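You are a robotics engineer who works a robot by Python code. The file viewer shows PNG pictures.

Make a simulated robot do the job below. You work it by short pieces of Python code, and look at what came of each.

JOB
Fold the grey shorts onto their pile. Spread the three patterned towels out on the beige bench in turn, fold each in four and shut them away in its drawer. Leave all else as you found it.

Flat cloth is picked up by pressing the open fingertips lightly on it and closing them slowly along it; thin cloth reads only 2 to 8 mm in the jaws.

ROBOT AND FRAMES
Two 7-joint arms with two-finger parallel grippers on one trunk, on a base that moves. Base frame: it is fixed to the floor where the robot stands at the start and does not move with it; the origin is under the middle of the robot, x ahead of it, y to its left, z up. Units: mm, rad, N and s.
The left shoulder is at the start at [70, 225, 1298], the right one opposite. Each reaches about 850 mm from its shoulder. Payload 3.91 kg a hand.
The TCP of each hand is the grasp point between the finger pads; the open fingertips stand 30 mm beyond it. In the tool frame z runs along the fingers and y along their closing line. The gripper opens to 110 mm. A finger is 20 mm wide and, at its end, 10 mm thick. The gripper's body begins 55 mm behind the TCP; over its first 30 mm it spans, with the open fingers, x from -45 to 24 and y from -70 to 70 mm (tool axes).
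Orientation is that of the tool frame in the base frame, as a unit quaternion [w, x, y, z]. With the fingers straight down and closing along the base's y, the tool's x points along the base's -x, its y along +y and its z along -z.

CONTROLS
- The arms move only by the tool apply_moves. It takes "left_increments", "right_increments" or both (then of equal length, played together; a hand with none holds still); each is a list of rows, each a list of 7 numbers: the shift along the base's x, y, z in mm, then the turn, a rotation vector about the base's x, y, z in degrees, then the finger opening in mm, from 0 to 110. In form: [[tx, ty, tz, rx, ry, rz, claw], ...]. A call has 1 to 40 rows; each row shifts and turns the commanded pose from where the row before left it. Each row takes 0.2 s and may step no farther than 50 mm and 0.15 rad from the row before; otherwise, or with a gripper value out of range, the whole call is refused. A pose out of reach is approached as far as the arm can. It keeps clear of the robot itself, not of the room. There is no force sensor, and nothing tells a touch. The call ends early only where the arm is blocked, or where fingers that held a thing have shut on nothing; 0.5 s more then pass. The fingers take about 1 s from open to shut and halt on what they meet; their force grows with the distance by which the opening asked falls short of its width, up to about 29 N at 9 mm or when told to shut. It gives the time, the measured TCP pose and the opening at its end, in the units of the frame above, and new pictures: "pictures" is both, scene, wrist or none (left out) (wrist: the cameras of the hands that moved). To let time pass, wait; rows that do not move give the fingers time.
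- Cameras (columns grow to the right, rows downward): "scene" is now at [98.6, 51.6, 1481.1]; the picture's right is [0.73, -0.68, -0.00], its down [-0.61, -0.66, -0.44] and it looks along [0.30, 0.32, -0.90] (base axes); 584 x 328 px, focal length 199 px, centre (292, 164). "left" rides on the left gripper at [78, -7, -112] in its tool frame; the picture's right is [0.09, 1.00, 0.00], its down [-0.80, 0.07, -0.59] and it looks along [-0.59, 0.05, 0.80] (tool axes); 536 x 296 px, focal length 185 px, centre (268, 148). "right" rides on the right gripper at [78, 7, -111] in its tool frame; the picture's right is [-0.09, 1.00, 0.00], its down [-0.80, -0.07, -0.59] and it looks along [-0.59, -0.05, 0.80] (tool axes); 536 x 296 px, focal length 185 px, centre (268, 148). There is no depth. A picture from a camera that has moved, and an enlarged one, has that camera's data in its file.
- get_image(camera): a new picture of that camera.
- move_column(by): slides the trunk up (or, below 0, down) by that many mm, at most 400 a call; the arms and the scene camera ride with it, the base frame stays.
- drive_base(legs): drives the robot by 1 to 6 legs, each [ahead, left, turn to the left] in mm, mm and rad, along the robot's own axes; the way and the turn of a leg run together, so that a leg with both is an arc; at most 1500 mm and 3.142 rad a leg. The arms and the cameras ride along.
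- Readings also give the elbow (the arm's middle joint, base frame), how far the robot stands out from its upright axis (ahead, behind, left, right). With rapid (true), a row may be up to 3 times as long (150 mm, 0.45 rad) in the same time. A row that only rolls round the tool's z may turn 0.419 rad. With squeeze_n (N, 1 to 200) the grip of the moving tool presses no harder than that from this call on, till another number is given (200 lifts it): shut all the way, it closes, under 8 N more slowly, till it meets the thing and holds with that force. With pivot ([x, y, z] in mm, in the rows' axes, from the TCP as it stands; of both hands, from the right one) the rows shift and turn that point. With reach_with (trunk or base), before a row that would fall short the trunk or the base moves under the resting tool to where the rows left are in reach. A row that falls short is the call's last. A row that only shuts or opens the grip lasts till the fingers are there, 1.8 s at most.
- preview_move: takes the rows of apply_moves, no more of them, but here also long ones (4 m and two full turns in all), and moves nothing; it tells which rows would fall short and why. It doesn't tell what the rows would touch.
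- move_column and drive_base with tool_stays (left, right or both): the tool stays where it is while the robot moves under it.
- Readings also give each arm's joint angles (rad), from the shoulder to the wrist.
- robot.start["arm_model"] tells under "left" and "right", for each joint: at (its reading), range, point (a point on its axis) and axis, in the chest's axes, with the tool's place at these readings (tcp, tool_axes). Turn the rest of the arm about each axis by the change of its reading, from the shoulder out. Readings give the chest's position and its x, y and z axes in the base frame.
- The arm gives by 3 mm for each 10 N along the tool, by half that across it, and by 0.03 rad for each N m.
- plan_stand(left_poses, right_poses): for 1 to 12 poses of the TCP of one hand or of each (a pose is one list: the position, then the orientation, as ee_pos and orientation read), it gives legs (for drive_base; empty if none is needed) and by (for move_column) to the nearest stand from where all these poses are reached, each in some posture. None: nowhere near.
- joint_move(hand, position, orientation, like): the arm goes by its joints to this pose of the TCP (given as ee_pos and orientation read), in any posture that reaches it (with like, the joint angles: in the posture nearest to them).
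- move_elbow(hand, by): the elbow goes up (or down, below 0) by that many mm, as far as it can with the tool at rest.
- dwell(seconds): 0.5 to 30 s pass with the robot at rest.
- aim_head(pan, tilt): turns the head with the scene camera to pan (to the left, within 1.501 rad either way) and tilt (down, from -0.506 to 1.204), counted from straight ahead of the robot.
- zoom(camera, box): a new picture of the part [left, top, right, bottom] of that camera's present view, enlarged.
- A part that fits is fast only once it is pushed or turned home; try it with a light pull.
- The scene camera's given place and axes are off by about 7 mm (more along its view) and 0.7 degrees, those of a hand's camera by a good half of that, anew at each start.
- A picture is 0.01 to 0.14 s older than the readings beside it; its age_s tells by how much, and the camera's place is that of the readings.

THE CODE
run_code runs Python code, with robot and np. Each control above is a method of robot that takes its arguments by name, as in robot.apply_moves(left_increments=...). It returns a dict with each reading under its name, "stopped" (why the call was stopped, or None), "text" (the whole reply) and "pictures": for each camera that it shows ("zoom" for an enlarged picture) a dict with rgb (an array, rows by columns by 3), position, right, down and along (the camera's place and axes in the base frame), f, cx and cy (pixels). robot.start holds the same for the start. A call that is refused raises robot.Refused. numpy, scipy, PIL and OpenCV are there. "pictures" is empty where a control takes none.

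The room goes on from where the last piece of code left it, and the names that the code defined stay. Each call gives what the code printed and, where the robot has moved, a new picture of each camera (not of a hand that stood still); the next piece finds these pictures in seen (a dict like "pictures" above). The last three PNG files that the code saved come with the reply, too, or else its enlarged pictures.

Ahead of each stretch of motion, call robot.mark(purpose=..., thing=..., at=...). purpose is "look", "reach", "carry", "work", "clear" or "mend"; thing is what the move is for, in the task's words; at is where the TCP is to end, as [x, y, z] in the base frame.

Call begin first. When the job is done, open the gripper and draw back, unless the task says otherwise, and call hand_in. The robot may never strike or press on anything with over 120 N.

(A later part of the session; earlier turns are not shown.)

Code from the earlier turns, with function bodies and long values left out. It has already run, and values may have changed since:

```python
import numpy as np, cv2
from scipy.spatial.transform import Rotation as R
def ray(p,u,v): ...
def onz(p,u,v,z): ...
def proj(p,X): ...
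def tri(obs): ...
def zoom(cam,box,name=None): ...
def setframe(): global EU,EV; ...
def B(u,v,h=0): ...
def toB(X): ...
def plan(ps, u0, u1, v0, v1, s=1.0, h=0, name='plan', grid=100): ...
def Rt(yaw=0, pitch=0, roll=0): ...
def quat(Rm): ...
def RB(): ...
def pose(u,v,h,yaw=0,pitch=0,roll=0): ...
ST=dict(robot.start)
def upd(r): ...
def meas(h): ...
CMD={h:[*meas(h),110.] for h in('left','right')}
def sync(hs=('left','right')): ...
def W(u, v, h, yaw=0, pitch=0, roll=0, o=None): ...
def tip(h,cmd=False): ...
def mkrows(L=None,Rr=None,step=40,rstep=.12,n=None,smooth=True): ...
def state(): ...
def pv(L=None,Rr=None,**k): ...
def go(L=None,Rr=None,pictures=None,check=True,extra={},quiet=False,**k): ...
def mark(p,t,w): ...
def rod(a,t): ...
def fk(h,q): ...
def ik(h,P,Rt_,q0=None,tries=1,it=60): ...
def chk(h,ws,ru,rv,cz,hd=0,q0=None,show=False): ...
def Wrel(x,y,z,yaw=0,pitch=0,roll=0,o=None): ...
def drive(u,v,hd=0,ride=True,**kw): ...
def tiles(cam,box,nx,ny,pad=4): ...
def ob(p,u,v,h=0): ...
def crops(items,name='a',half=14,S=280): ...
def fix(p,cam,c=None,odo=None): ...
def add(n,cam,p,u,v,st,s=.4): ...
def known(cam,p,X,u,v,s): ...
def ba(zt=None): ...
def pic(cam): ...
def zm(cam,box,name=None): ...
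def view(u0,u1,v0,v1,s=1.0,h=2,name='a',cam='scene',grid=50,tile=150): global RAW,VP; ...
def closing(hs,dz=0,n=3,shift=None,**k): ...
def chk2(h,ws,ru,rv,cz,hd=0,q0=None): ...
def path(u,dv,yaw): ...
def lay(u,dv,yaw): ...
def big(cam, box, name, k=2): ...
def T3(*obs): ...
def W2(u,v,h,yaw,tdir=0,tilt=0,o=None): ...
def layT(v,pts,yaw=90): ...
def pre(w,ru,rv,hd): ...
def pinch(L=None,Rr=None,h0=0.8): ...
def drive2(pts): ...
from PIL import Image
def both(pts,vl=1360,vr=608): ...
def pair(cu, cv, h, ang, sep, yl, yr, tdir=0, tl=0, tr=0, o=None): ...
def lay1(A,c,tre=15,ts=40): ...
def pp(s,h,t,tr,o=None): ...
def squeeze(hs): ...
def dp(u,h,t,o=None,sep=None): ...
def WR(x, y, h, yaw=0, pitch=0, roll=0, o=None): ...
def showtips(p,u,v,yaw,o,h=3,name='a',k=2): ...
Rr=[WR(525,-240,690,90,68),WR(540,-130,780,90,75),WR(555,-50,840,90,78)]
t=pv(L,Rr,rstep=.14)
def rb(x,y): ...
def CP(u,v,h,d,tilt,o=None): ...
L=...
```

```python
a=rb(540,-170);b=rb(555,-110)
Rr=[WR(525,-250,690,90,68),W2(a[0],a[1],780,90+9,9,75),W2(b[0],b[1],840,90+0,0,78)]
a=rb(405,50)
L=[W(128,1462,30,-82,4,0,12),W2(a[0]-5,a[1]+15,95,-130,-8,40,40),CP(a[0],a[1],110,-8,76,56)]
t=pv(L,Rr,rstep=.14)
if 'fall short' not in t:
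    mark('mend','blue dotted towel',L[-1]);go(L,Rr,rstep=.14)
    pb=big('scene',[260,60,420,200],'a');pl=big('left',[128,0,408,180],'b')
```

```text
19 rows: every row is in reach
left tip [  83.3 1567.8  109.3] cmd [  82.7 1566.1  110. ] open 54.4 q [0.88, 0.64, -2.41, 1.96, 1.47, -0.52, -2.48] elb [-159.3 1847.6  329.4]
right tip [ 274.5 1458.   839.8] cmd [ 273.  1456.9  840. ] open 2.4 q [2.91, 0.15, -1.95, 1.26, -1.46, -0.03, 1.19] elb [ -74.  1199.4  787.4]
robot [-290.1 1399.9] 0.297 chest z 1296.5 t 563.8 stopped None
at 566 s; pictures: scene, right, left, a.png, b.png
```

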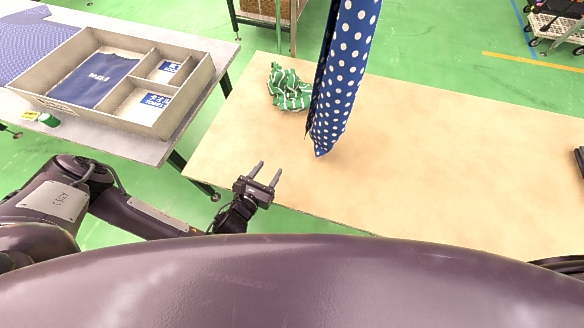

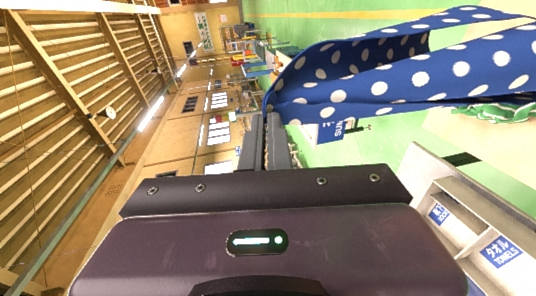

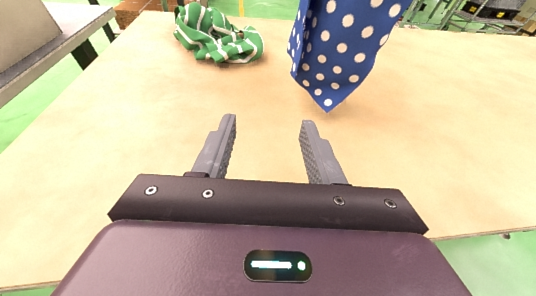

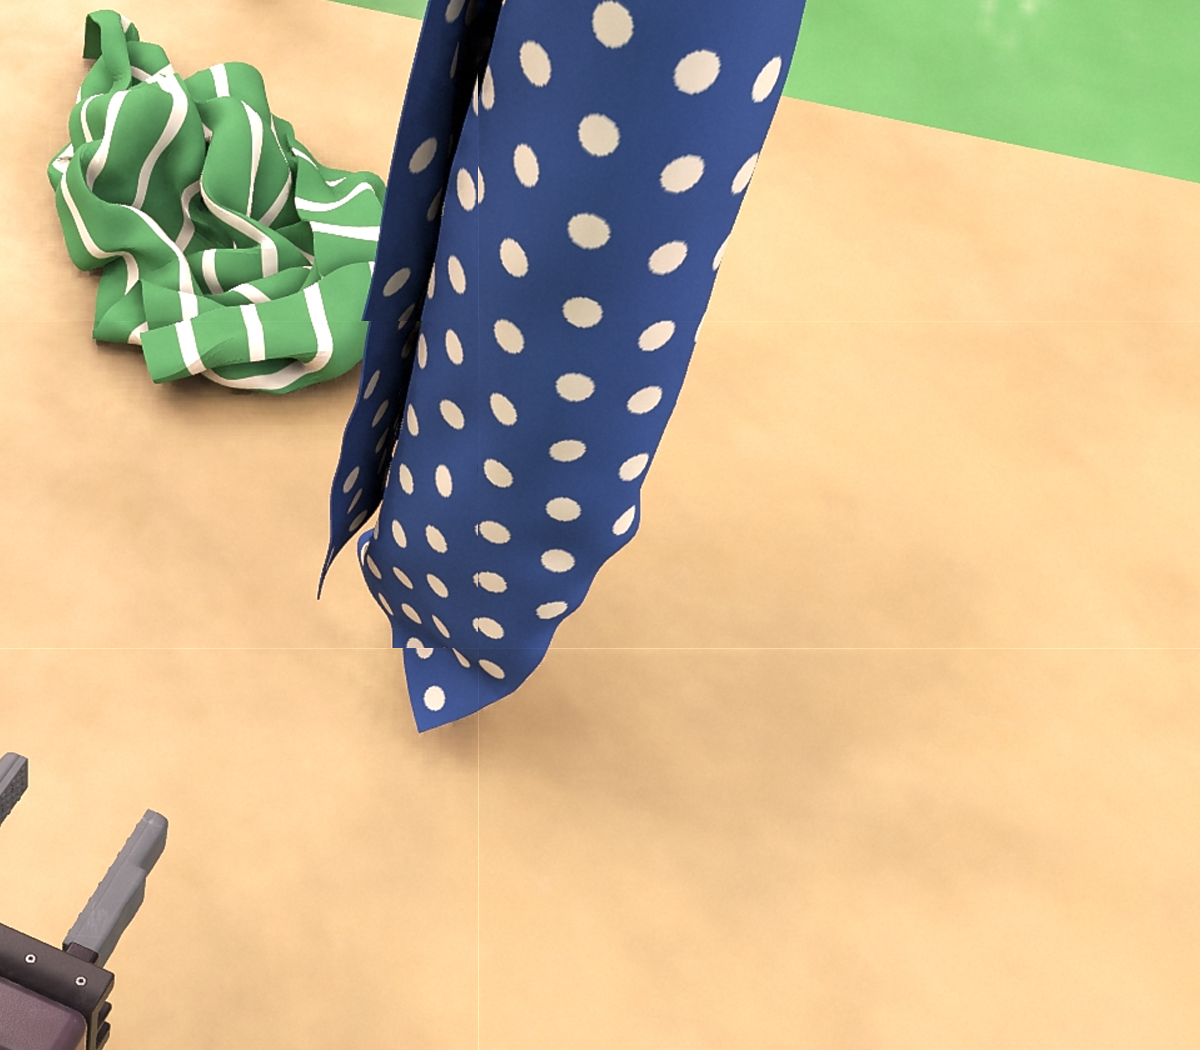

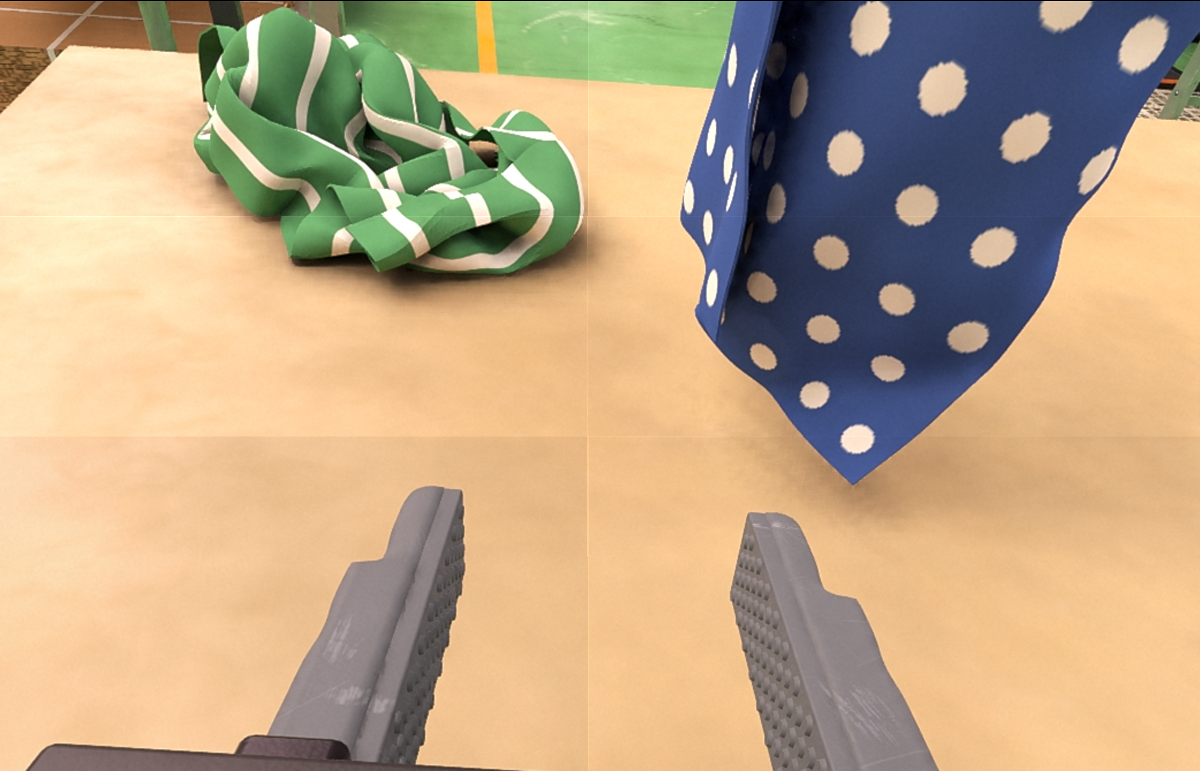

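```python
print(T3((pb,319,599),(pl,716,346)),T3((pb,419,732),(pl,853,485)),T3((pb,350,480),(pl,711,228)))
pb2=zm('scene',[270,100,368,155]);pl2=zm('left',[250,10,390,88])
Image.fromarray(cv2.resize(pb2['rgb'],None,fx=2,fy=2,interpolation=cv2.INTER_CUBIC)).save('a.png')
Image.fromarray(cv2.resize(pl2['rgb'],None,fx=2,fy=2,interpolation=cv2.INTER_CUBIC)).save('b.png')
```

```text
(array([ 236., 1504.,   65.]), array([3.1, 3.1])) (array([ 205., 1442.,   20.]), array([0.6, 0.6])) (array([ 291., 1502.,   86.]), array([7.2, 7.2]))
at 566 s; pictures: a.png, b.png
```

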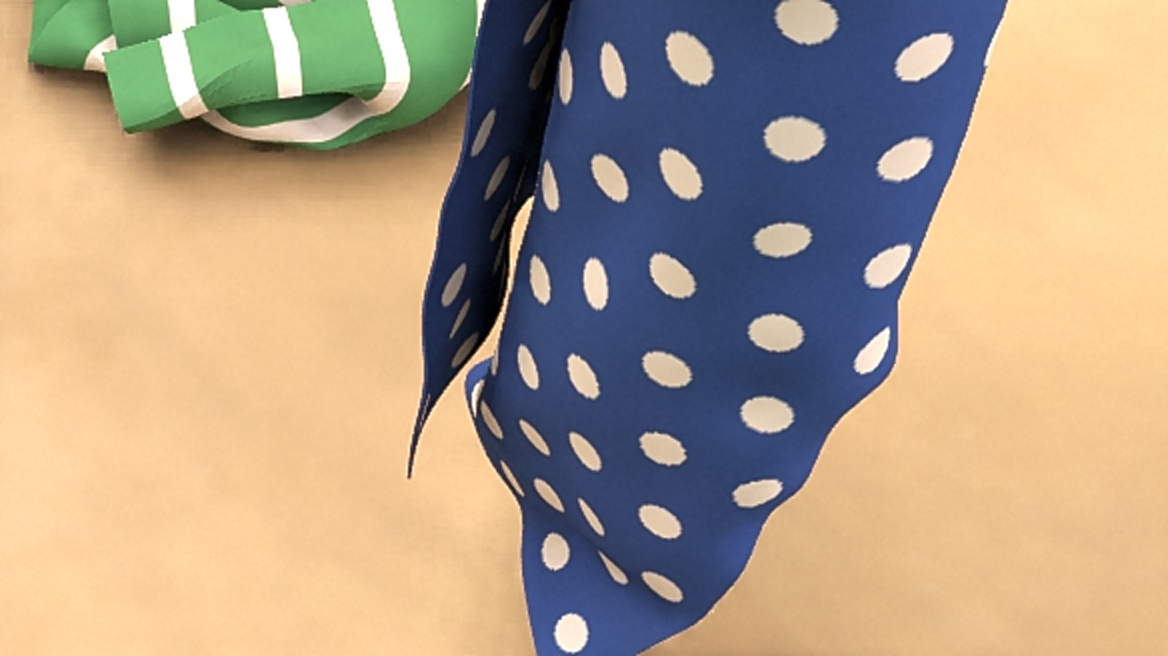

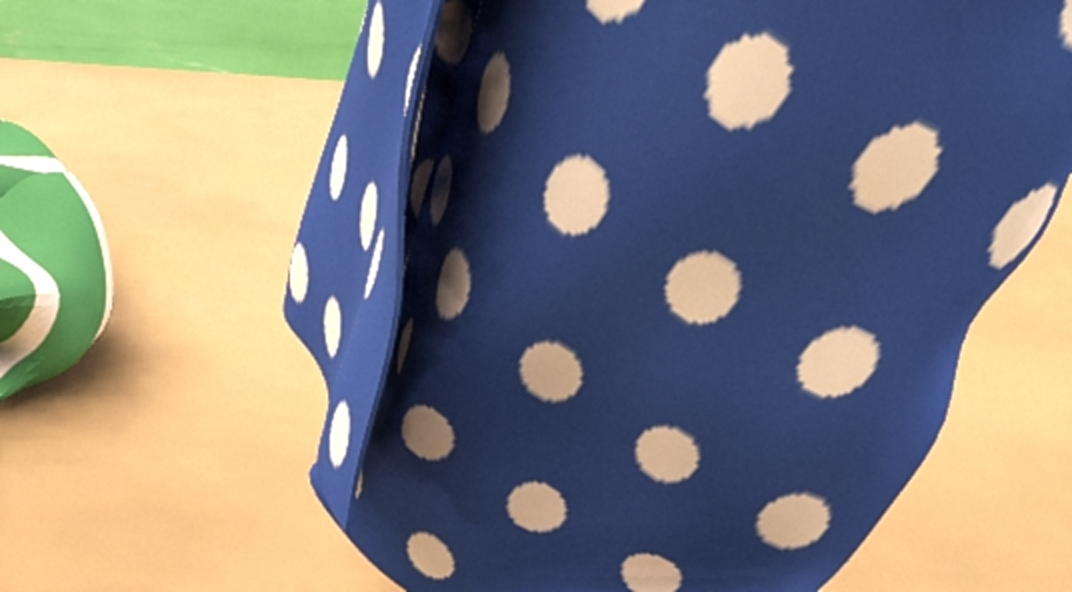

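```python
def t2(a,b): return T3((pb2,a[0]/2,a[1]/2),(pl2,b[0]/2,b[1]/2))
print('corner',t2((409,477),(346,527)))
print('pleat nose',t2((467,380),(311,478)))
for a,b in(((526,367),(428,432)),((533,436),(430,555)),((583,376),(550,372)),((539,279),(453,283)),((667,369),(703,287))): print('dot',t2(a,b))
# long edge: match scene edge points to the edge line in the left picture
el=[(346,527),(385,380),(401,280),(406,190),(422,80),(442,0)];es=[(415,430),(423,330),(432,260),(446,200),(463,130),(474,50)]
elp=np.array([np.linspace(el[i],el[i+1],20) for i in range(len(el)-1)]).reshape(-1,2)
for a in es:
    r=[t2(a,b) for b in elp];k=int(np.argmin([x[1][0] for x in r]));print(a,np.round(elp[k]),r[k])
```

```text
corner (array([ 242., 1500.,   61.]), array([0.3, 0.3]))
pleat nose (array([ 296., 1494.,   43.]), array([0.5, 0.5]))
dot (array([ 290., 1472.,   61.]), array([4.4, 4.4]))
dot (array([ 285., 1465.,   32.]), array([4.7, 4.7]))
dot (array([ 275., 1453.,   84.]), array([4.5, 4.5]))
dot (array([ 299., 1473.,   93.]), array([5.8, 5.8]))
dot (array([ 268., 1429.,  106.]), array([4.8, 4.8]))
(415, 430) [381. 395.] (array([ 239., 1499.,   92.]), array([0., 0.]))
(423, 330) [411. 155.] (array([ 245., 1502.,  132.]), array([0.1, 0.1]))
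(432, 260) [442.   0.] (array([ 251., 1501.,  154.]), array([1.4, 1.4]))
(446, 200) [442.   0.] (array([ 271., 1499.,  152.]), array([6.2, 6.2]))
(463, 130) [442.   0.] (array([ 295., 1497.,  150.]), array([11.8, 11.8]))
(474, 50) [442.   0.] (array([ 320., 1495.,  148.]), array([19.3, 19.3]))
at 566 s; pictures: none, as the robot has not moved
```

```python
L=[CP(190,1512,90,-7,80,44),CP(267,1499,78,-6,81,42)]
t=pv(L,None)
if 'fall short' not in t:
    mark('reach','blue dotted towel',L[-1]);go(L,None,step=[35,20])
    pb2=zm('scene',[262,105,360,160],'a');pl2=zm('left',[188,60,348,150],'b')
```

```text
6 rows: every row is in reach
left tip [ 267.2 1500.2   77.7] cmd [ 267. 1499.   78.] open 43.4 q [0.72, 0.31, -1.87, 1.34, 0.96, -0.48, -2.22] elb [-124.9 1756.7  276.4]
right tip [ 274.1 1457.5  839.9] cmd [ 273.  1456.9  840. ] open 2.4 q [2.91, 0.15, -1.95, 1.26, -1.46, -0.03, 1.19] elb [ -75.2 1198.6  788.4]
robot [-290.1 1399.9] 0.297 chest z 1296.9 t 568.0 stopped None
at 570 s; pictures: scene, left, a.png, b.png
```

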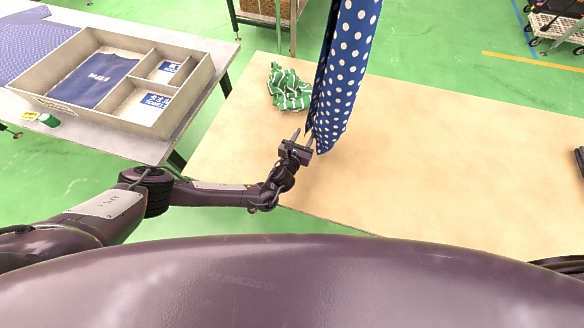

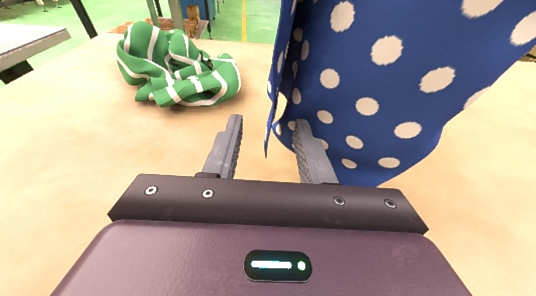

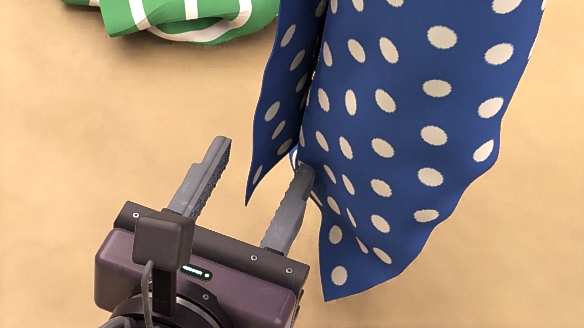

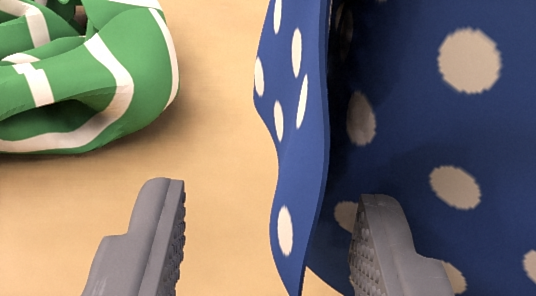

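```python
pl=pic('left');c=T3((pb2,246,207),(pl,266,157));print(c)
if c[0][0]<252 and c[0][2]<70:
    upd(robot.apply_moves(left_increments=[[0,0,0,0,0,0,0]]));CMD['left'][2]=0.;state()
    pb2=zm('scene',[262,105,360,160],'a');pl2=zm('left',[168,70,368,182],'b')
```

```text
(array([ 239., 1503.,   69.]), array([1.1, 1.1]))
left tip [ 267.2 1500.1   77.9] cmd [ 267. 1499.   78.] open 1.9 q [0.73, 0.31, -1.87, 1.34, 0.96, -0.48, -2.21] elb [-125.8 1757.8  276.4]
right tip [ 274.6 1457.4  839.7] cmd [ 273.  1456.9  840. ] open 2.4 q [2.91, 0.15, -1.95, 1.26, -1.46, -0.03, 1.19] elb [ -75.  1199.6  788.4]
robot [-290.1 1399.9] 0.297 chest z 1296.9 t 571.0 stopped None
at 572 s; pictures: scene, left, a.png, b.png
```

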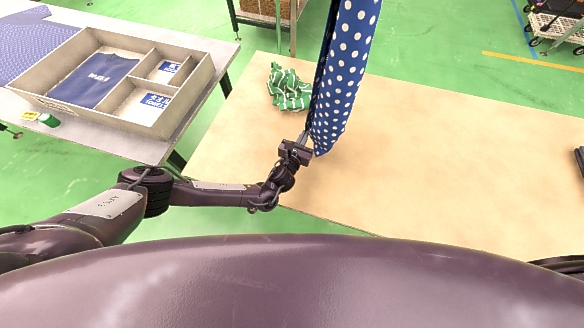

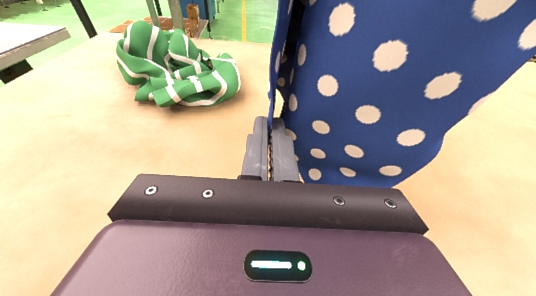

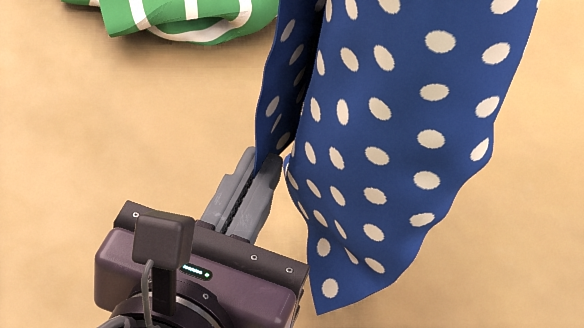

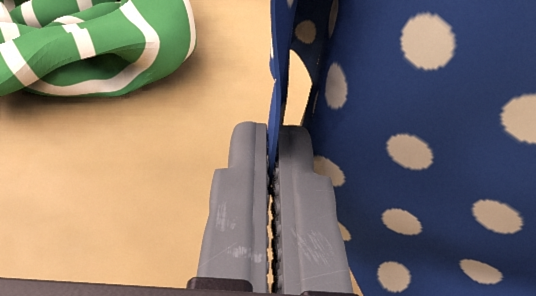

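```python
L=[];Rr=[]
for th,cx,cy,ch,yl,pl_,pr_,hl in((70,548,-70,470,160,76,76,372),(45,535,-45,470,135,68,70,372),(20,525,-15,460,110,58,60,372),(0,520,0,440,93,50,50,376)):
    c,s=np.cos(np.radians(th)),np.sin(np.radians(th));k=th/90
    L.append(W2(*rb(cx,cy+hl*c),ch-hl*s,yl+17-23*k,17-23*k,pl_));Rr.append(W2(*rb(cx,cy-hl*c),ch+hl*s,90+17-17*k,17-17*k,pr_))
t=pv(L,Rr)
if 'fall short' not in t:
    mark('work','blue dotted towel',Rr[-1]);go(L,Rr,step=40)
    pb=big('scene',[60,0,530,180],'a',k=4)
```

```text
18 rows: every row is in reach
left tip [  97.7 1912.9  439.8] cmd [  97.3 1911.5  440. ] open 1.9 q [1.78, 1.6, -1.23, 2.16, -1.29, -0.16, -2.55] elb [-365.6 1923.   505.4]
right tip [ 317.8 1193.5  439.4] cmd [ 317.2 1192.3  440. ] open 2.4 q [2.5, 1.58, -1.96, 2.18, -1.3, -0.18, 0.57] elb [-53.4 919.  505.4]
robot [-290.1 1399.9] 0.297 chest z 1295.7 t 576.5 stopped None
at 578 s; pictures: scene, right, left, a.png
```

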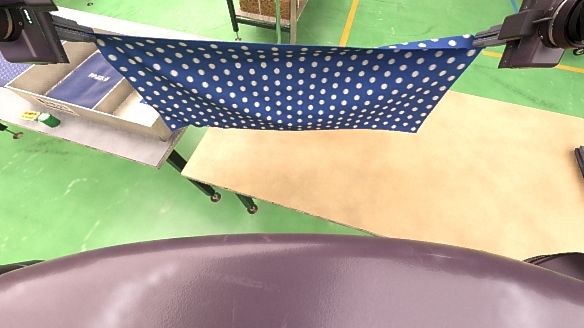

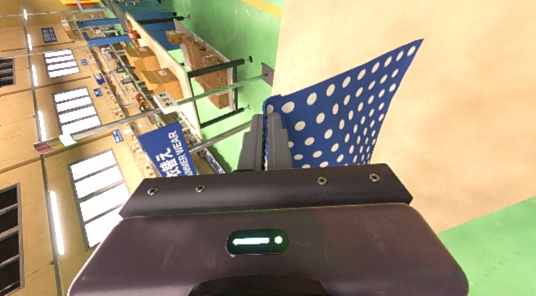

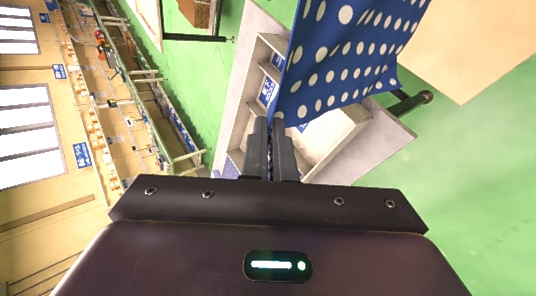

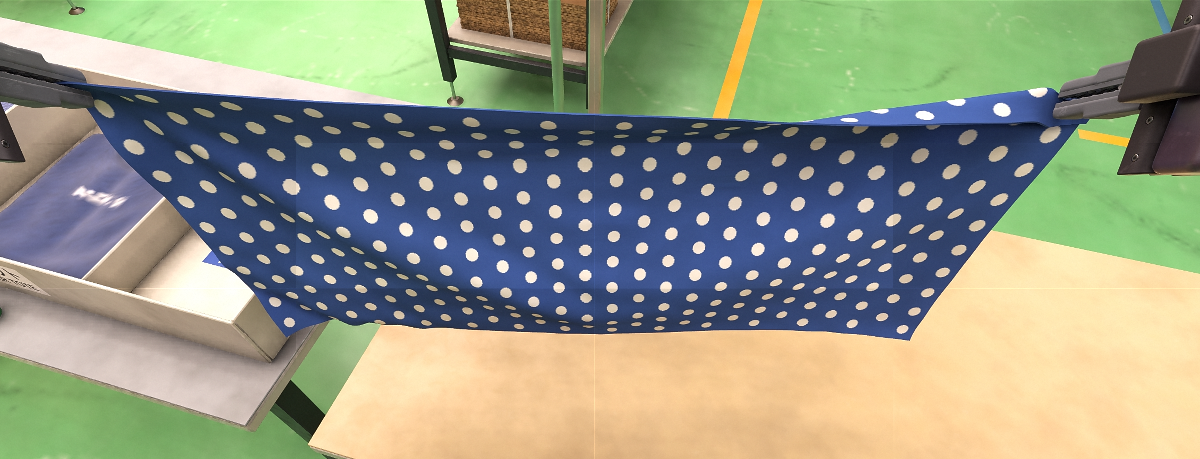

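```python
mark('carry','blue dotted towel',W(316,609,440,90,50));drive(-204,985,0)
vl,vr=1371,600
L=[W(430,vl-3,410,94,48),W(505,vl,365,94,46)];Rr=[W(430,vr+3,410,90,48),W(505,vr,365,90,46)]
mark('work','blue dotted towel',Rr[-1]);go(L,Rr,step=36)
pb=big('scene',[100,0,490,150],'a',k=4)
```

```text
left tip [ 312.2 1384.1  439.3] cmd [ 312.2 1384.1  439.3] open 1.9 q [1.78, 1.6, -1.23, 2.16, -1.29, -0.16, -2.54] elb [-130.5 1519.3  505.4]
right tip [326.3 632.  440.3] cmd [326.3 632.  440.3] open 2.4 q [2.5, 1.58, -1.96, 2.17, -1.3, -0.18, 0.57] elb [-106.1  469.5  505.4]
robot [-202.4  991.4] 0.015 chest z 1295.6 t 580.7 stopped None
left tip [ 505.4 1366.6  366.8] cmd [ 505. 1371.  365.] open 1.9 q [1.64, 1.05, -1.42, 1.45, -1.02, -0.27, -2.79] elb [  27.9 1472.2  512.4]
right tip [504.8 599.4 365.7] cmd [505. 600. 365.] open 2.4 q [2.15, 1.08, -2.13, 1.49, -0.8, -0.06, 0.43] elb [ 14.1 514.1 573.4]
robot [-202.4  991. ] 0.015 chest z 1295.8 t 583.4 stopped None
at 588 s; pictures: scene, right, left, a.png
```

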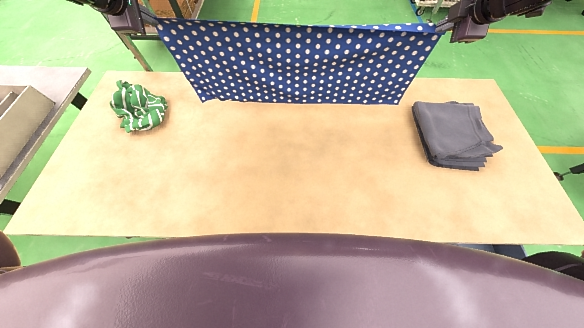

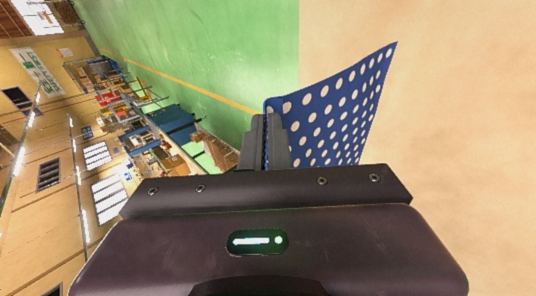

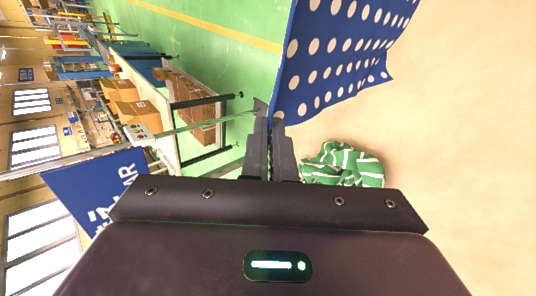

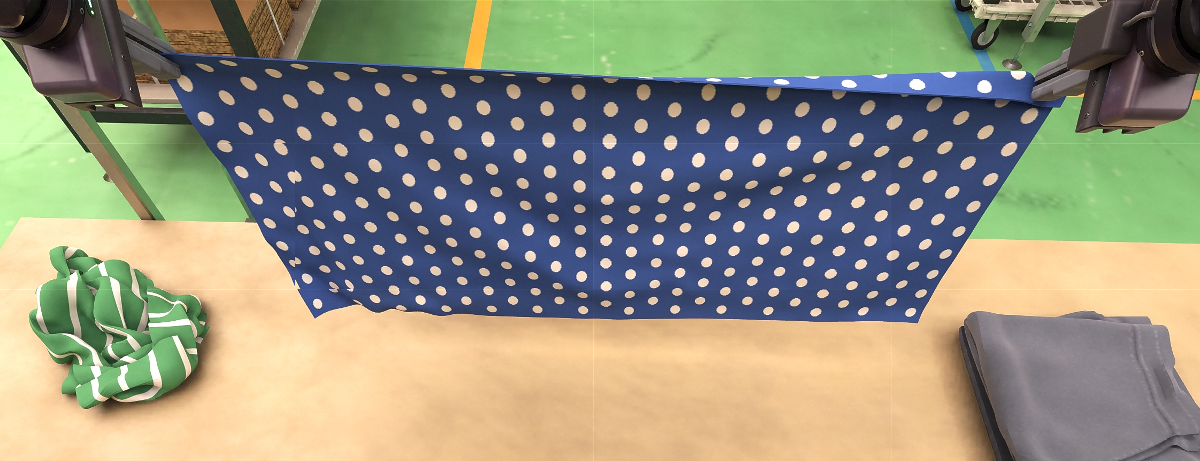

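```python
vl,vr=1367,600
pts=[(482,320,44),(425,255,38),(315,140,30),(200,58,27),(142,30,30)]
L=[W(u,vl,h,95,p) for u,h,p in pts];Rr=[W(u,vr,h,90,min(p,25) if h<100 else p) for u,h,p in pts]
mark('work','blue dotted towel',Rr[-1]);go(L,Rr,step=36)
view(50,480,540,1440,s=1.3,name='a');
```

```text
left tip [ 141.6 1364.3   29.9] cmd [ 142. 1367.   30.] open 1.9 q [-0.21, 1.67, -0.86, 2.16, 0.03, -0.51, -3.01] elb [-121.5 1518.8  508.4]
right tip [140.8 598.5  29.4] cmd [142. 600.  30.] open 2.4 q [1.27, 1.74, -2.17, 2.12, -0.27, -0.41, 0.03] elb [-157.8  469.1  495.4]
robot [-202.3  990.9] 0.015 chest z 1294.6 t 593.6 stopped None
at 594 s; pictures: scene, right, left, a.png
```

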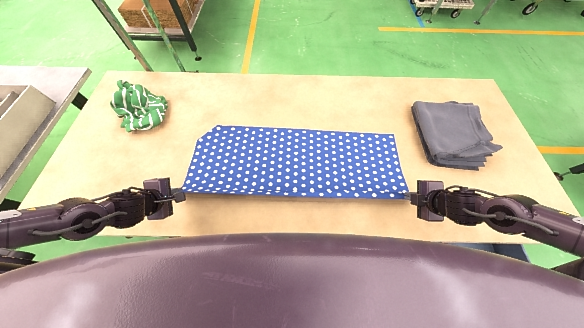

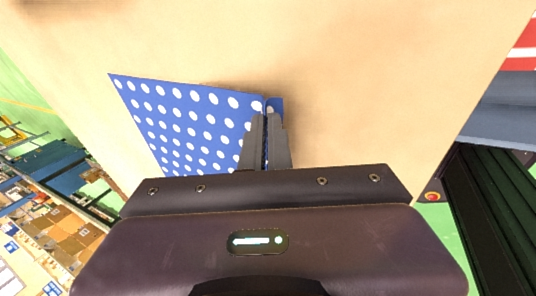

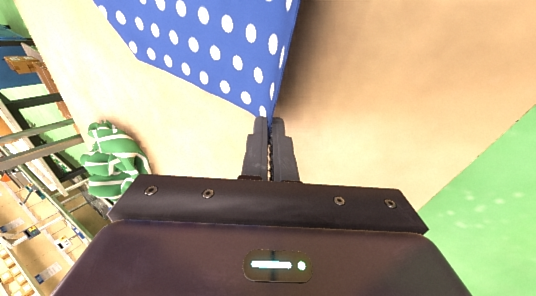

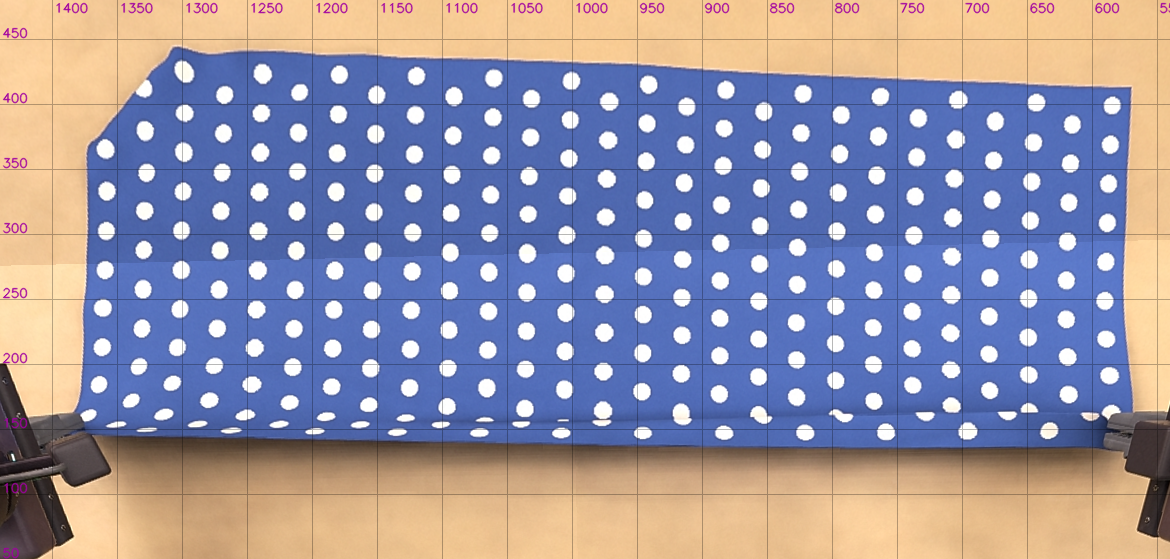

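```python
pts=[(190,120,32),(270,270,40),(340,385,46)]
L=[W(u,vl,h,96,p) for u,h,p in pts];Rr=[W(u,vr,h,90,p) for u,h,p in pts]
mark('mend','blue dotted towel',Rr[-1]);go(L,Rr,step=42)
pb=zm('scene',[170,70,290,160],'a');pl=zm('left',[270,0,470,130],'b');pr=zm('right',[260,20,460,170],'c')
```

```text
left tip [ 341.9 1364.   385.1] cmd [ 340. 1367.  385.] open 1.9 q [0.09, 2.15, -0.07, 2.15, -0.62, -0.02, -2.28] elb [-130.6 1470.6  661.4]
right tip [340.6 598.1 384. ] cmd [340. 600. 385.] open 2.4 q [1.68, 1.61, -1.32, 2.08, -1.18, -0.19, 0.45] elb [-114.4  467.9  503.4]
robot [-202.3  990.9] 0.015 chest z 1295.5 t 596.4 stopped None
at 599 s; pictures: scene, right, left, a.png, b.png, c.png
```

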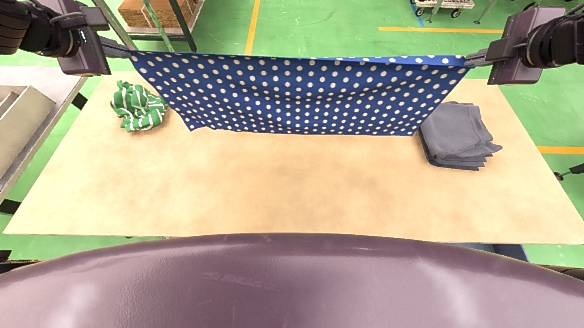

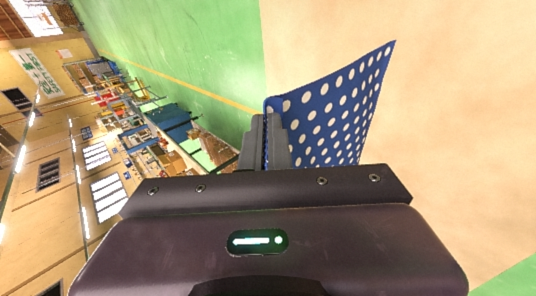

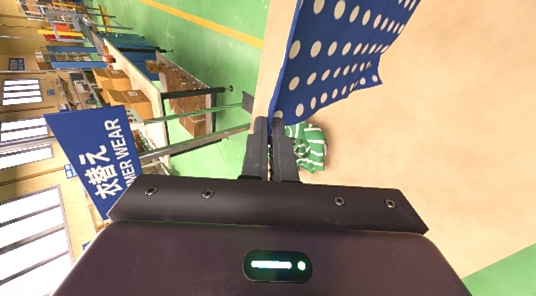

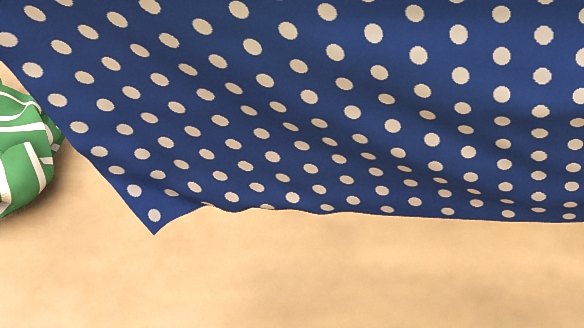

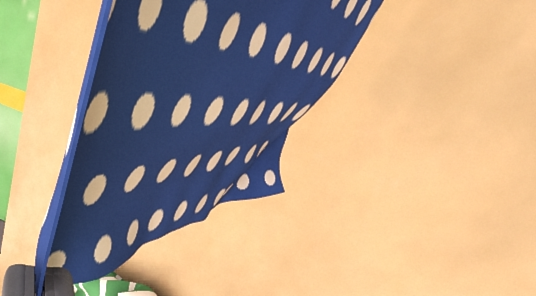

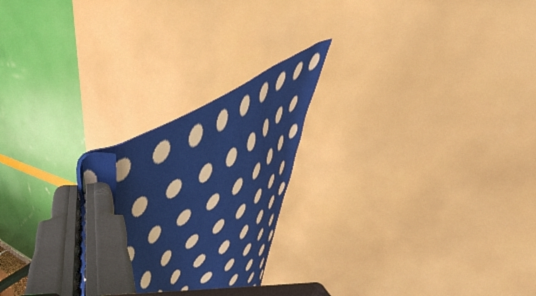

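```python
def chain(rows,p0,Lc=.31,mu=.3,drag=0.,tau=.1,T=None):
    n=14;l=Lc/n;dt=.001;P=np.array([[p0[0],p0[1]-i*l] for i in range(n+1)]);V=np.zeros_like(P)
    W_=np.vstack([p0,p0+np.cumsum(rows,0)]);ts=np.arange(len(W_))*.2;T=T or ts[-1]+.6;a=np.array(p0,float);b=a.copy();first=None;log=[]
    for k in range(int(T/dt)):
        t=k*dt;c=np.array([np.interp(t,ts,W_[:,0]),np.interp(t,ts,W_[:,1])]);a+=(c-a)*dt/tau;b+=(a-b)*dt/(tau*.6)
        V[:,1]-=9.81*dt
        if drag:
            tg=np.gradient(P,axis=0);tg/=np.linalg.norm(tg,axis=1)[:,None];nr=tg[:,::-1]*[1,-1];vn=(V*nr).sum(1);V-=nr*(drag*vn*abs(vn)*dt)[:,None]
        Q=P+V*dt;Q[0]=b
        for it in range(4):
            for s in(0,1):
                i=np.arange(s,n,2);d=Q[i+1]-Q[i];m=np.linalg.norm(d,axis=1)[:,None];cc=d*(1-l/m)*.5;Q[i]+=cc;Q[i+1]-=cc;Q[0]=b
        pen=np.maximum(0,-Q[:,1]);Q[:,1]+=pen;dx=Q[:,0]-P[:,0];Q[:,0]-=np.clip(dx,-mu*pen,mu*pen)
        V=(Q-P)/dt;P=Q
        if first is None and pen[-1]>0:
            d=P[-1]-P[-4];first=(round(t,2),'u',round(P[-1,0]*1e3),'trail deg',round(np.degrees(np.arctan2(d[0],-d[1]))),'vx',round(V[-1,0],2),'hand',np.round(b*1e3))
    return first,'end',round(P[-1,0]*1e3),'minlink',round(float(np.diff(P[:,0])[3:].min()/l),2)
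for name,rows in(('old',[[35,-5]]*4+[[0,0]]*10+[[-20,-28]]*2+[[-26,-26]]*7+[[-30,-20]]*4),
  ('A',[[60,-12],[60,-12],[-70,-85],[-85,-90],[-70,-70],[-50,-45],[-30,-25],[-15,-14]]),
  ('B',[[75,-15],[75,-25],[-70,-80],[-90,-90],[-80,-70],[-55,-40],[-35,-22],[-18,-13]]),
  ('C',[[45,-5],[45,-10],[45,-20],[-80,-80],[-90,-90],[-70,-70],[-50,-45],[-30,-25],[-13,-10]]),
  ('D',[[70,-15],[70,-25],[-40,-60],[-90,-90],[-85,-75],[-60,-45],[-40,-28],[-23,-17]])):
    for dr in(0,3): print(name,dr,chain(np.array(rows)/1e3,np.array([.34,.385]),drag=dr))
```

```text
old 0 ((3.36, 'u', 419, 'trail deg', -7, 'vx', np.float64(-0.28), 'hand', array([439., 309.])), 'end', 341, 'minlink', -1.0)
old 3 ((3.35, 'u', 439, 'trail deg', -1, 'vx', np.float64(-0.29), 'hand', array([439., 310.])), 'end', 386, 'minlink', -1.0)
A 0 ((0.82, 'u', 533, 'trail deg', 57, 'vx', np.float64(-0.35), 'hand', array([361., 248.])), 'end', 399, 'minlink', 1.0)
A 3 ((0.71, 'u', 501, 'trail deg', 18, 'vx', np.float64(0.39), 'hand', array([399., 292.])), 'end', 440, 'minlink', 1.0)
B 0 ((0.83, 'u', 577, 'trail deg', 63, 'vx', np.float64(-0.33), 'hand', array([383., 231.])), 'end', 420, 'minlink', 1.0)
B 3 ((0.65, 'u', 497, 'trail deg', 0, 'vx', np.float64(0.57), 'hand', array([445., 305.])), 'end', 396, 'minlink', -1.0)
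C 0 ((0.96, 'u', 541, 'trail deg', 45, 'vx', np.float64(-0.19), 'hand', array([388., 265.])), 'end', 401, 'minlink', -0.99)
C 3 ((0.9, 'u', 523, 'trail deg', 19, 'vx', np.float64(0.17), 'hand', array([409., 288.])), 'end', 443, 'minlink', 1.0)
D 0 ((0.83, 'u', 579, 'trail deg', 49, 'vx', np.float64(-0.24), 'hand', array([402., 250.])), 'end', 417, 'minlink', 1.0)
D 3 ((0.69, 'u', 514, 'trail deg', 9, 'vx', np.float64(0.51), 'hand', array([444., 302.])), 'end', 396, 'minlink', -1.0)
at 599 s; pictures: none, as the robot has not moved
```

```python
C={'E':[[55,0],[55,0],[-60,-70],[-80,-90],[-70,-80],[-48,-55],[-34,-38],[-16,-22]],
'F':[[60,0],[60,-5],[-55,-55],[-80,-80],[-75,-80],[-55,-65],[-35,-45],[-18,-25]],
'G':[[45,0],[50,0],[45,0],[-70,-70],[-85,-90],[-75,-80],[-55,-55],[-35,-38],[-18,-22]]}
for name,rows in C.items():
    print(name,np.sum(rows,0))
    for dr,tau in((0,.1),(1.5,.07),(1.5,.14),(3,.1)): print('  ',dr,tau,chain(np.array(rows)/1e3,np.array([.34,.385]),drag=dr,tau=tau))
```

```text
E [-198 -355]
   0 0.1 ((0.87, 'u', 498, 'trail deg', 46, 'vx', np.float64(-0.59), 'hand', array([343., 263.])), 'end', 362, 'minlink', -1.0)
   1.5 0.07 ((0.84, 'u', 497, 'trail deg', 54, 'vx', np.float64(-0.51), 'hand', array([337., 255.])), 'end', 386, 'minlink', -1.0)
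   1.5 0.14 ((0.89, 'u', 485, 'trail deg', 36, 'vx', np.float64(-0.32), 'hand', array([355., 279.])), 'end', 397, 'minlink', 1.0)
   3 0.1 ((0.85, 'u', 493, 'trail deg', 44, 'vx', np.float64(-0.33), 'hand', array([349., 270.])), 'end', 410, 'minlink', 1.0)
F [-198 -355]
   0 0.1 ((0.9, 'u', 499, 'trail deg', 39, 'vx', np.float64(-0.81), 'hand', array([348., 268.])), 'end', 337, 'minlink', -1.0)
   1.5 0.07 ((0.87, 'u', 499, 'trail deg', 47, 'vx', np.float64(-0.57), 'hand', array([342., 262.])), 'end', 372, 'minlink', -1.0)
   1.5 0.14 ((0.92, 'u', 487, 'trail deg', 33, 'vx', np.float64(-0.4), 'hand', array([358., 280.])), 'end', 384, 'minlink', -1.0)
   3 0.1 ((0.88, 'u', 494, 'trail deg', 40, 'vx', np.float64(-0.48), 'hand', array([352., 272.])), 'end', 399, 'minlink', 1.0)
G [-198 -355]
   0 0.1 ((1.06, 'u', 501, 'trail deg', 52, 'vx', np.float64(-0.69), 'hand', array([365., 267.])), 'end', 361, 'minlink', 0.09)
   1.5 0.07 ((1.03, 'u', 503, 'trail deg', 58, 'vx', np.float64(-0.74), 'hand', array([356., 258.])), 'end', 392, 'minlink', -1.0)
   1.5 0.14 ((1.08, 'u', 499, 'trail deg', 38, 'vx', np.float64(-0.57), 'hand', array([376., 281.])), 'end', 403, 'minlink', 1.0)
   3 0.1 ((1.05, 'u', 507, 'trail deg', 46, 'vx', np.float64(-0.53), 'hand', array([368., 271.])), 'end', 419, 'minlink', 1.0)
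at 599 s; pictures: none, as the robot has not moved
```

```python
import itertools,time
res=[];t0=time.time()
for a,b,r1,d1 in itertools.product((35,50),(8,18),(40,60),(60,80)):
    rows=[[a,-b],[a,-b],[-r1,-d1],[-r1-15,-d1-5]];rem=np.array([142-340,30-385])-np.sum(rows,0)
    rows+=[list(rem*w) for w in(.31,.27,.2,.14,.08)]
    out=[chain(np.array(rows)/1e3,np.array([.34,.385]),drag=dr,tau=tau,T=2.) for dr,tau in((0,.1),(1.5,.12),(3,.09))]
    print((a,b,r1,d1),[(o[0][4],float(o[0][6]),o[2],o[4]) for o in out])
print(time.time()-t0)
```

```text
(35, 8, 40, 60) [(33, -0.17, 384, -1.0), (27, -0.13, 399, 1.0), (30, -0.07, 408, 1.0)]
(35, 8, 40, 80) [(19, 0.17, 432, 1.0), (16, 0.17, 436, 1.0), (12, 0.2, 397, -1.0)]
(35, 8, 60, 60) [(39, -0.39, 323, -1.0), (33, -0.28, 351, -1.0), (39, -0.31, 361, -1.0)]
(35, 8, 60, 80) [(32, 0.04, 372, -1.0), (26, 0.08, 391, -1.0), (21, 0.18, 401, 1.0)]
(35, 18, 40, 60) [(18, 0.21, 416, 1.0), (15, 0.22, 428, 1.0), (10, 0.25, 389, -1.0)]
(35, 18, 40, 80) [(6, 0.29, 399, -1.0), (5, 0.26, 400, -1.0), (2, 0.23, 401, -1.0)]
(35, 18, 60, 60) [(34, -0.02, 352, -1.0), (26, 0.06, 374, -1.0), (20, 0.19, 383, -1.0)]
(35, 18, 60, 80) [(8, 0.31, 357, -1.0), (7, 0.24, 372, -1.0), (3, 0.28, 373, -1.0)]
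(50, 8, 40, 60) [(38, -0.4, 395, -1.0), (33, -0.24, 420, 1.0), (37, -0.22, 429, 1.0)]
(50, 8, 40, 80) [(35, 0.1, 444, 1.0), (23, 0.22, 443, 1.0), (15, 0.32, 401, -1.0)]
(50, 8, 60, 60) [(42, -0.59, 335, -0.99), (37, -0.48, 370, -1.0), (43, -0.4, 384, -1.0)]
(50, 8, 60, 80) [(48, -0.21, 387, -1.0), (37, 0.0, 410, 0.63), (32, 0.15, 421, 1.0)]
(50, 18, 40, 60) [(37, 0.0, 420, 1.0), (23, 0.21, 444, 1.0), (14, 0.34, 442, 1.0)]
(50, 18, 40, 80) [(10, 0.47, 399, -1.0), (6, 0.37, 404, -1.0), (2, 0.37, 400, -1.0)]
(50, 18, 60, 60) [(47, -0.29, 355, -1.0), (38, -0.1, 393, -1.0), (40, -0.04, 402, -0.38)]
(50, 18, 60, 80) [(16, 0.44, 422, 1.0), (10, 0.36, 392, -1.0), (3, 0.42, 394, -1.0)]
14.959372758865356
at 599 s; pictures: none, as the robot has not moved
```

```python
def rawrows(h,ws):
    rows=[];c=tuple(CMD[h])
    for w in ws:
        o=c[2] if w[2] is None else w[2]
        rows.append([float(a) for a in [*(w[0]-c[0]),*np.degrees(R.from_matrix(w[1]@c[1].T).as_rotvec()),o]]);c=(w[0],w[1],o)
    return rows,list(c)
def fast(L,Rr):
    rl,el=rawrows('left',L);rr,er=rawrows('right',Rr)
    t=robot.preview_move(left_increments=rl,right_increments=rr)['text']
    if 'fall short' in t: raise Exception(t)
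    r=upd(robot.apply_moves(left_increments=rl,right_increments=rr,rapid=True))
    if r['stopped']: print(r['text']);sync()
    else: CMD['left']=el;CMD['right']=er
    state()
FL=[(390,370,46),(440,354,46),(400,290,44),(346,220,40),(284,161,36),(230,110,32),(189,72,30),(160,46,28),(144,31,27)]
L=[W(u,vl,h,96,p) for u,h,p in FL];Rr=[W(u,vr,h,90,p) for u,h,p in FL]
mark('mend','blue dotted towel',Rr[-1]);fast(L,Rr)
view(50,480,540,1440,s=1.3,name='a');
```

```text
left tip [ 143.6 1365.    31.1] cmd [ 144. 1367.   31.] open 1.9 q [-0.75, 1.83, -0.34, 2.15, 0.01, -0.49, -2.81] elb [ -75.2 1510.9  535.4]
right tip [144.2 598.6  31.1] cmd [144. 600.  31.] open 2.4 q [1.1, 1.73, -2.05, 2.12, -0.17, -0.42, 0.01] elb [-151.7  469.1  501.4]
robot [-202.3  990.9] 0.015 chest z 1295.1 t 601.9 stopped None
at 602 s; pictures: scene, right, left, a.png
```

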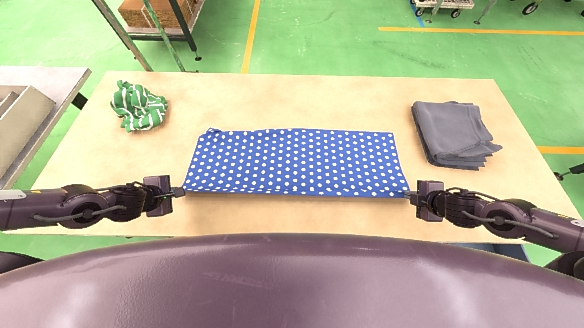

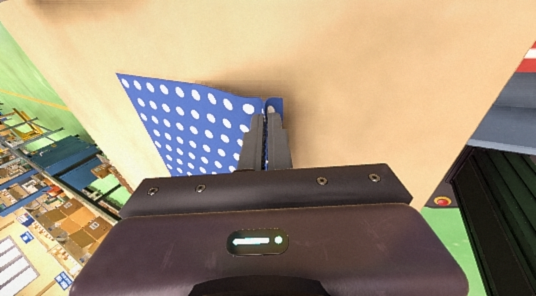

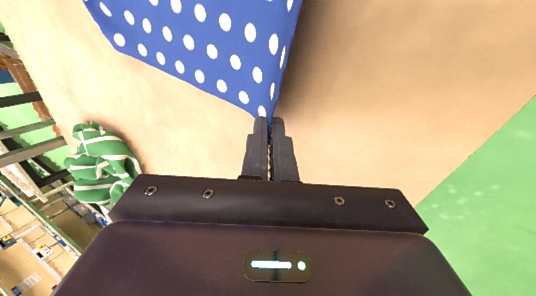

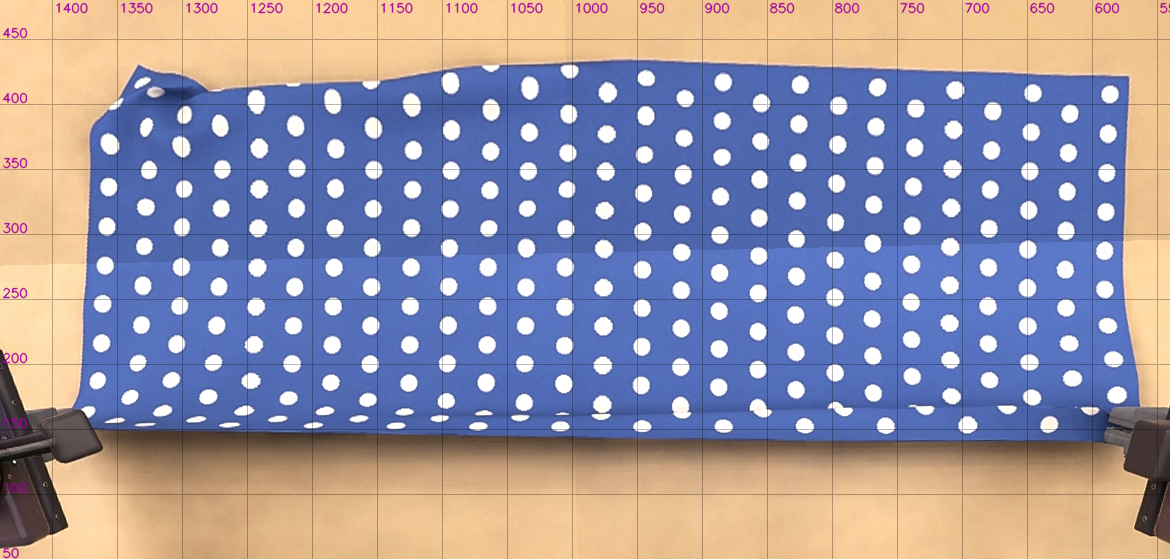

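```python
pb=big('scene',[185,115,300,165],'a');pl=big('left',[60,0,200,80],'b')
```

```text
at 602 s; pictures: a.png, b.png
```

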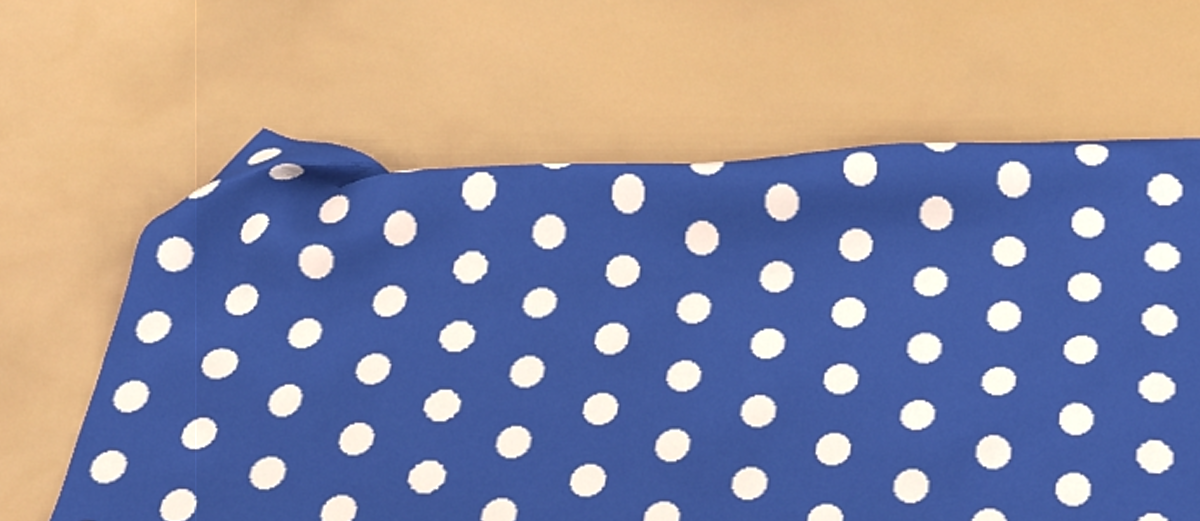

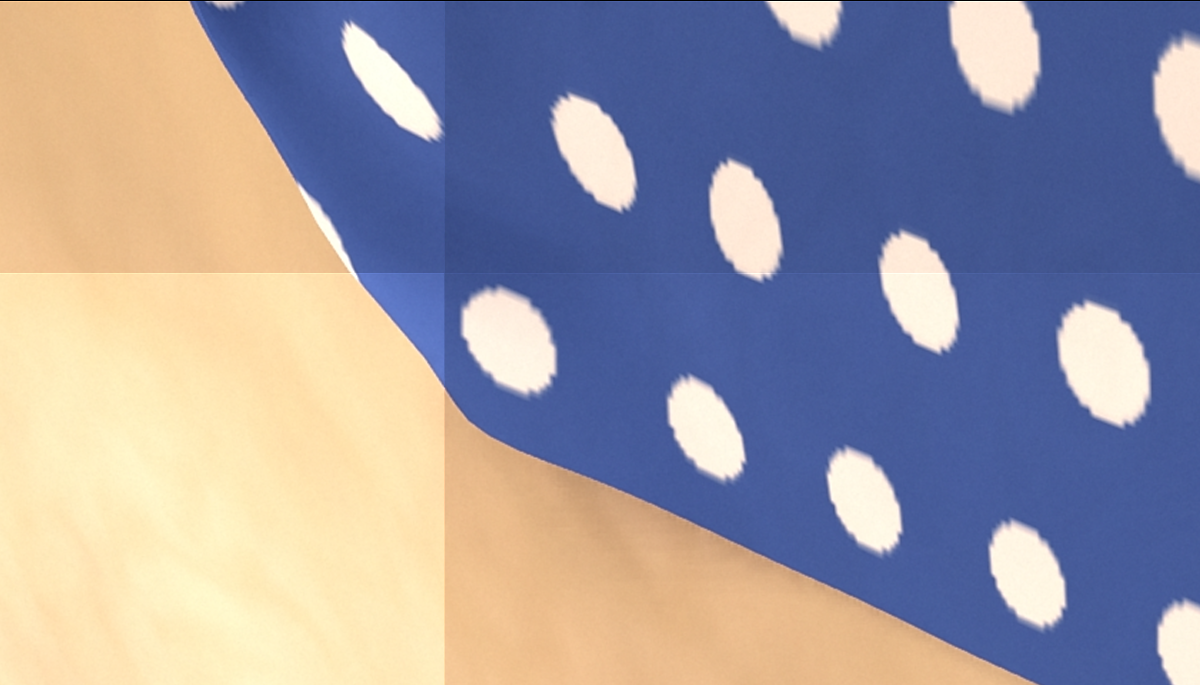

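```python
L=[W(82,vl,27,100,22)];Rr=[W(82,vr,27,90,22)]
t=pv(L,Rr)
if 'fall short' not in t:
    mark('mend','blue dotted towel',Rr[-1]);go(L,Rr,step=22)
    view(0,480,540,1440,s=1.3,name='a');pb=big('scene',[180,125,295,175],'b')
```

```text
2 rows: every row is in reach
left tip [  81.3 1364.9   27.5] cmd [  82. 1367.   27.] open 1.9 q [-0.71, 1.93, -0.56, 2.24, 0.13, -0.5, -2.74] elb [ -63.  1504.8  558.4]
right tip [ 82.2 598.4  26.5] cmd [ 82. 600.  27.] open 2.4 q [1.03, 1.83, -2.07, 2.2, -0.17, -0.42, -0.04] elb [-177.3  473.5  519.4]
robot [-202.3  990.9] 0.015 chest z 1295.1 t 603.1 stopped None
at 604 s; pictures: scene, right, left, a.png, b.png
```

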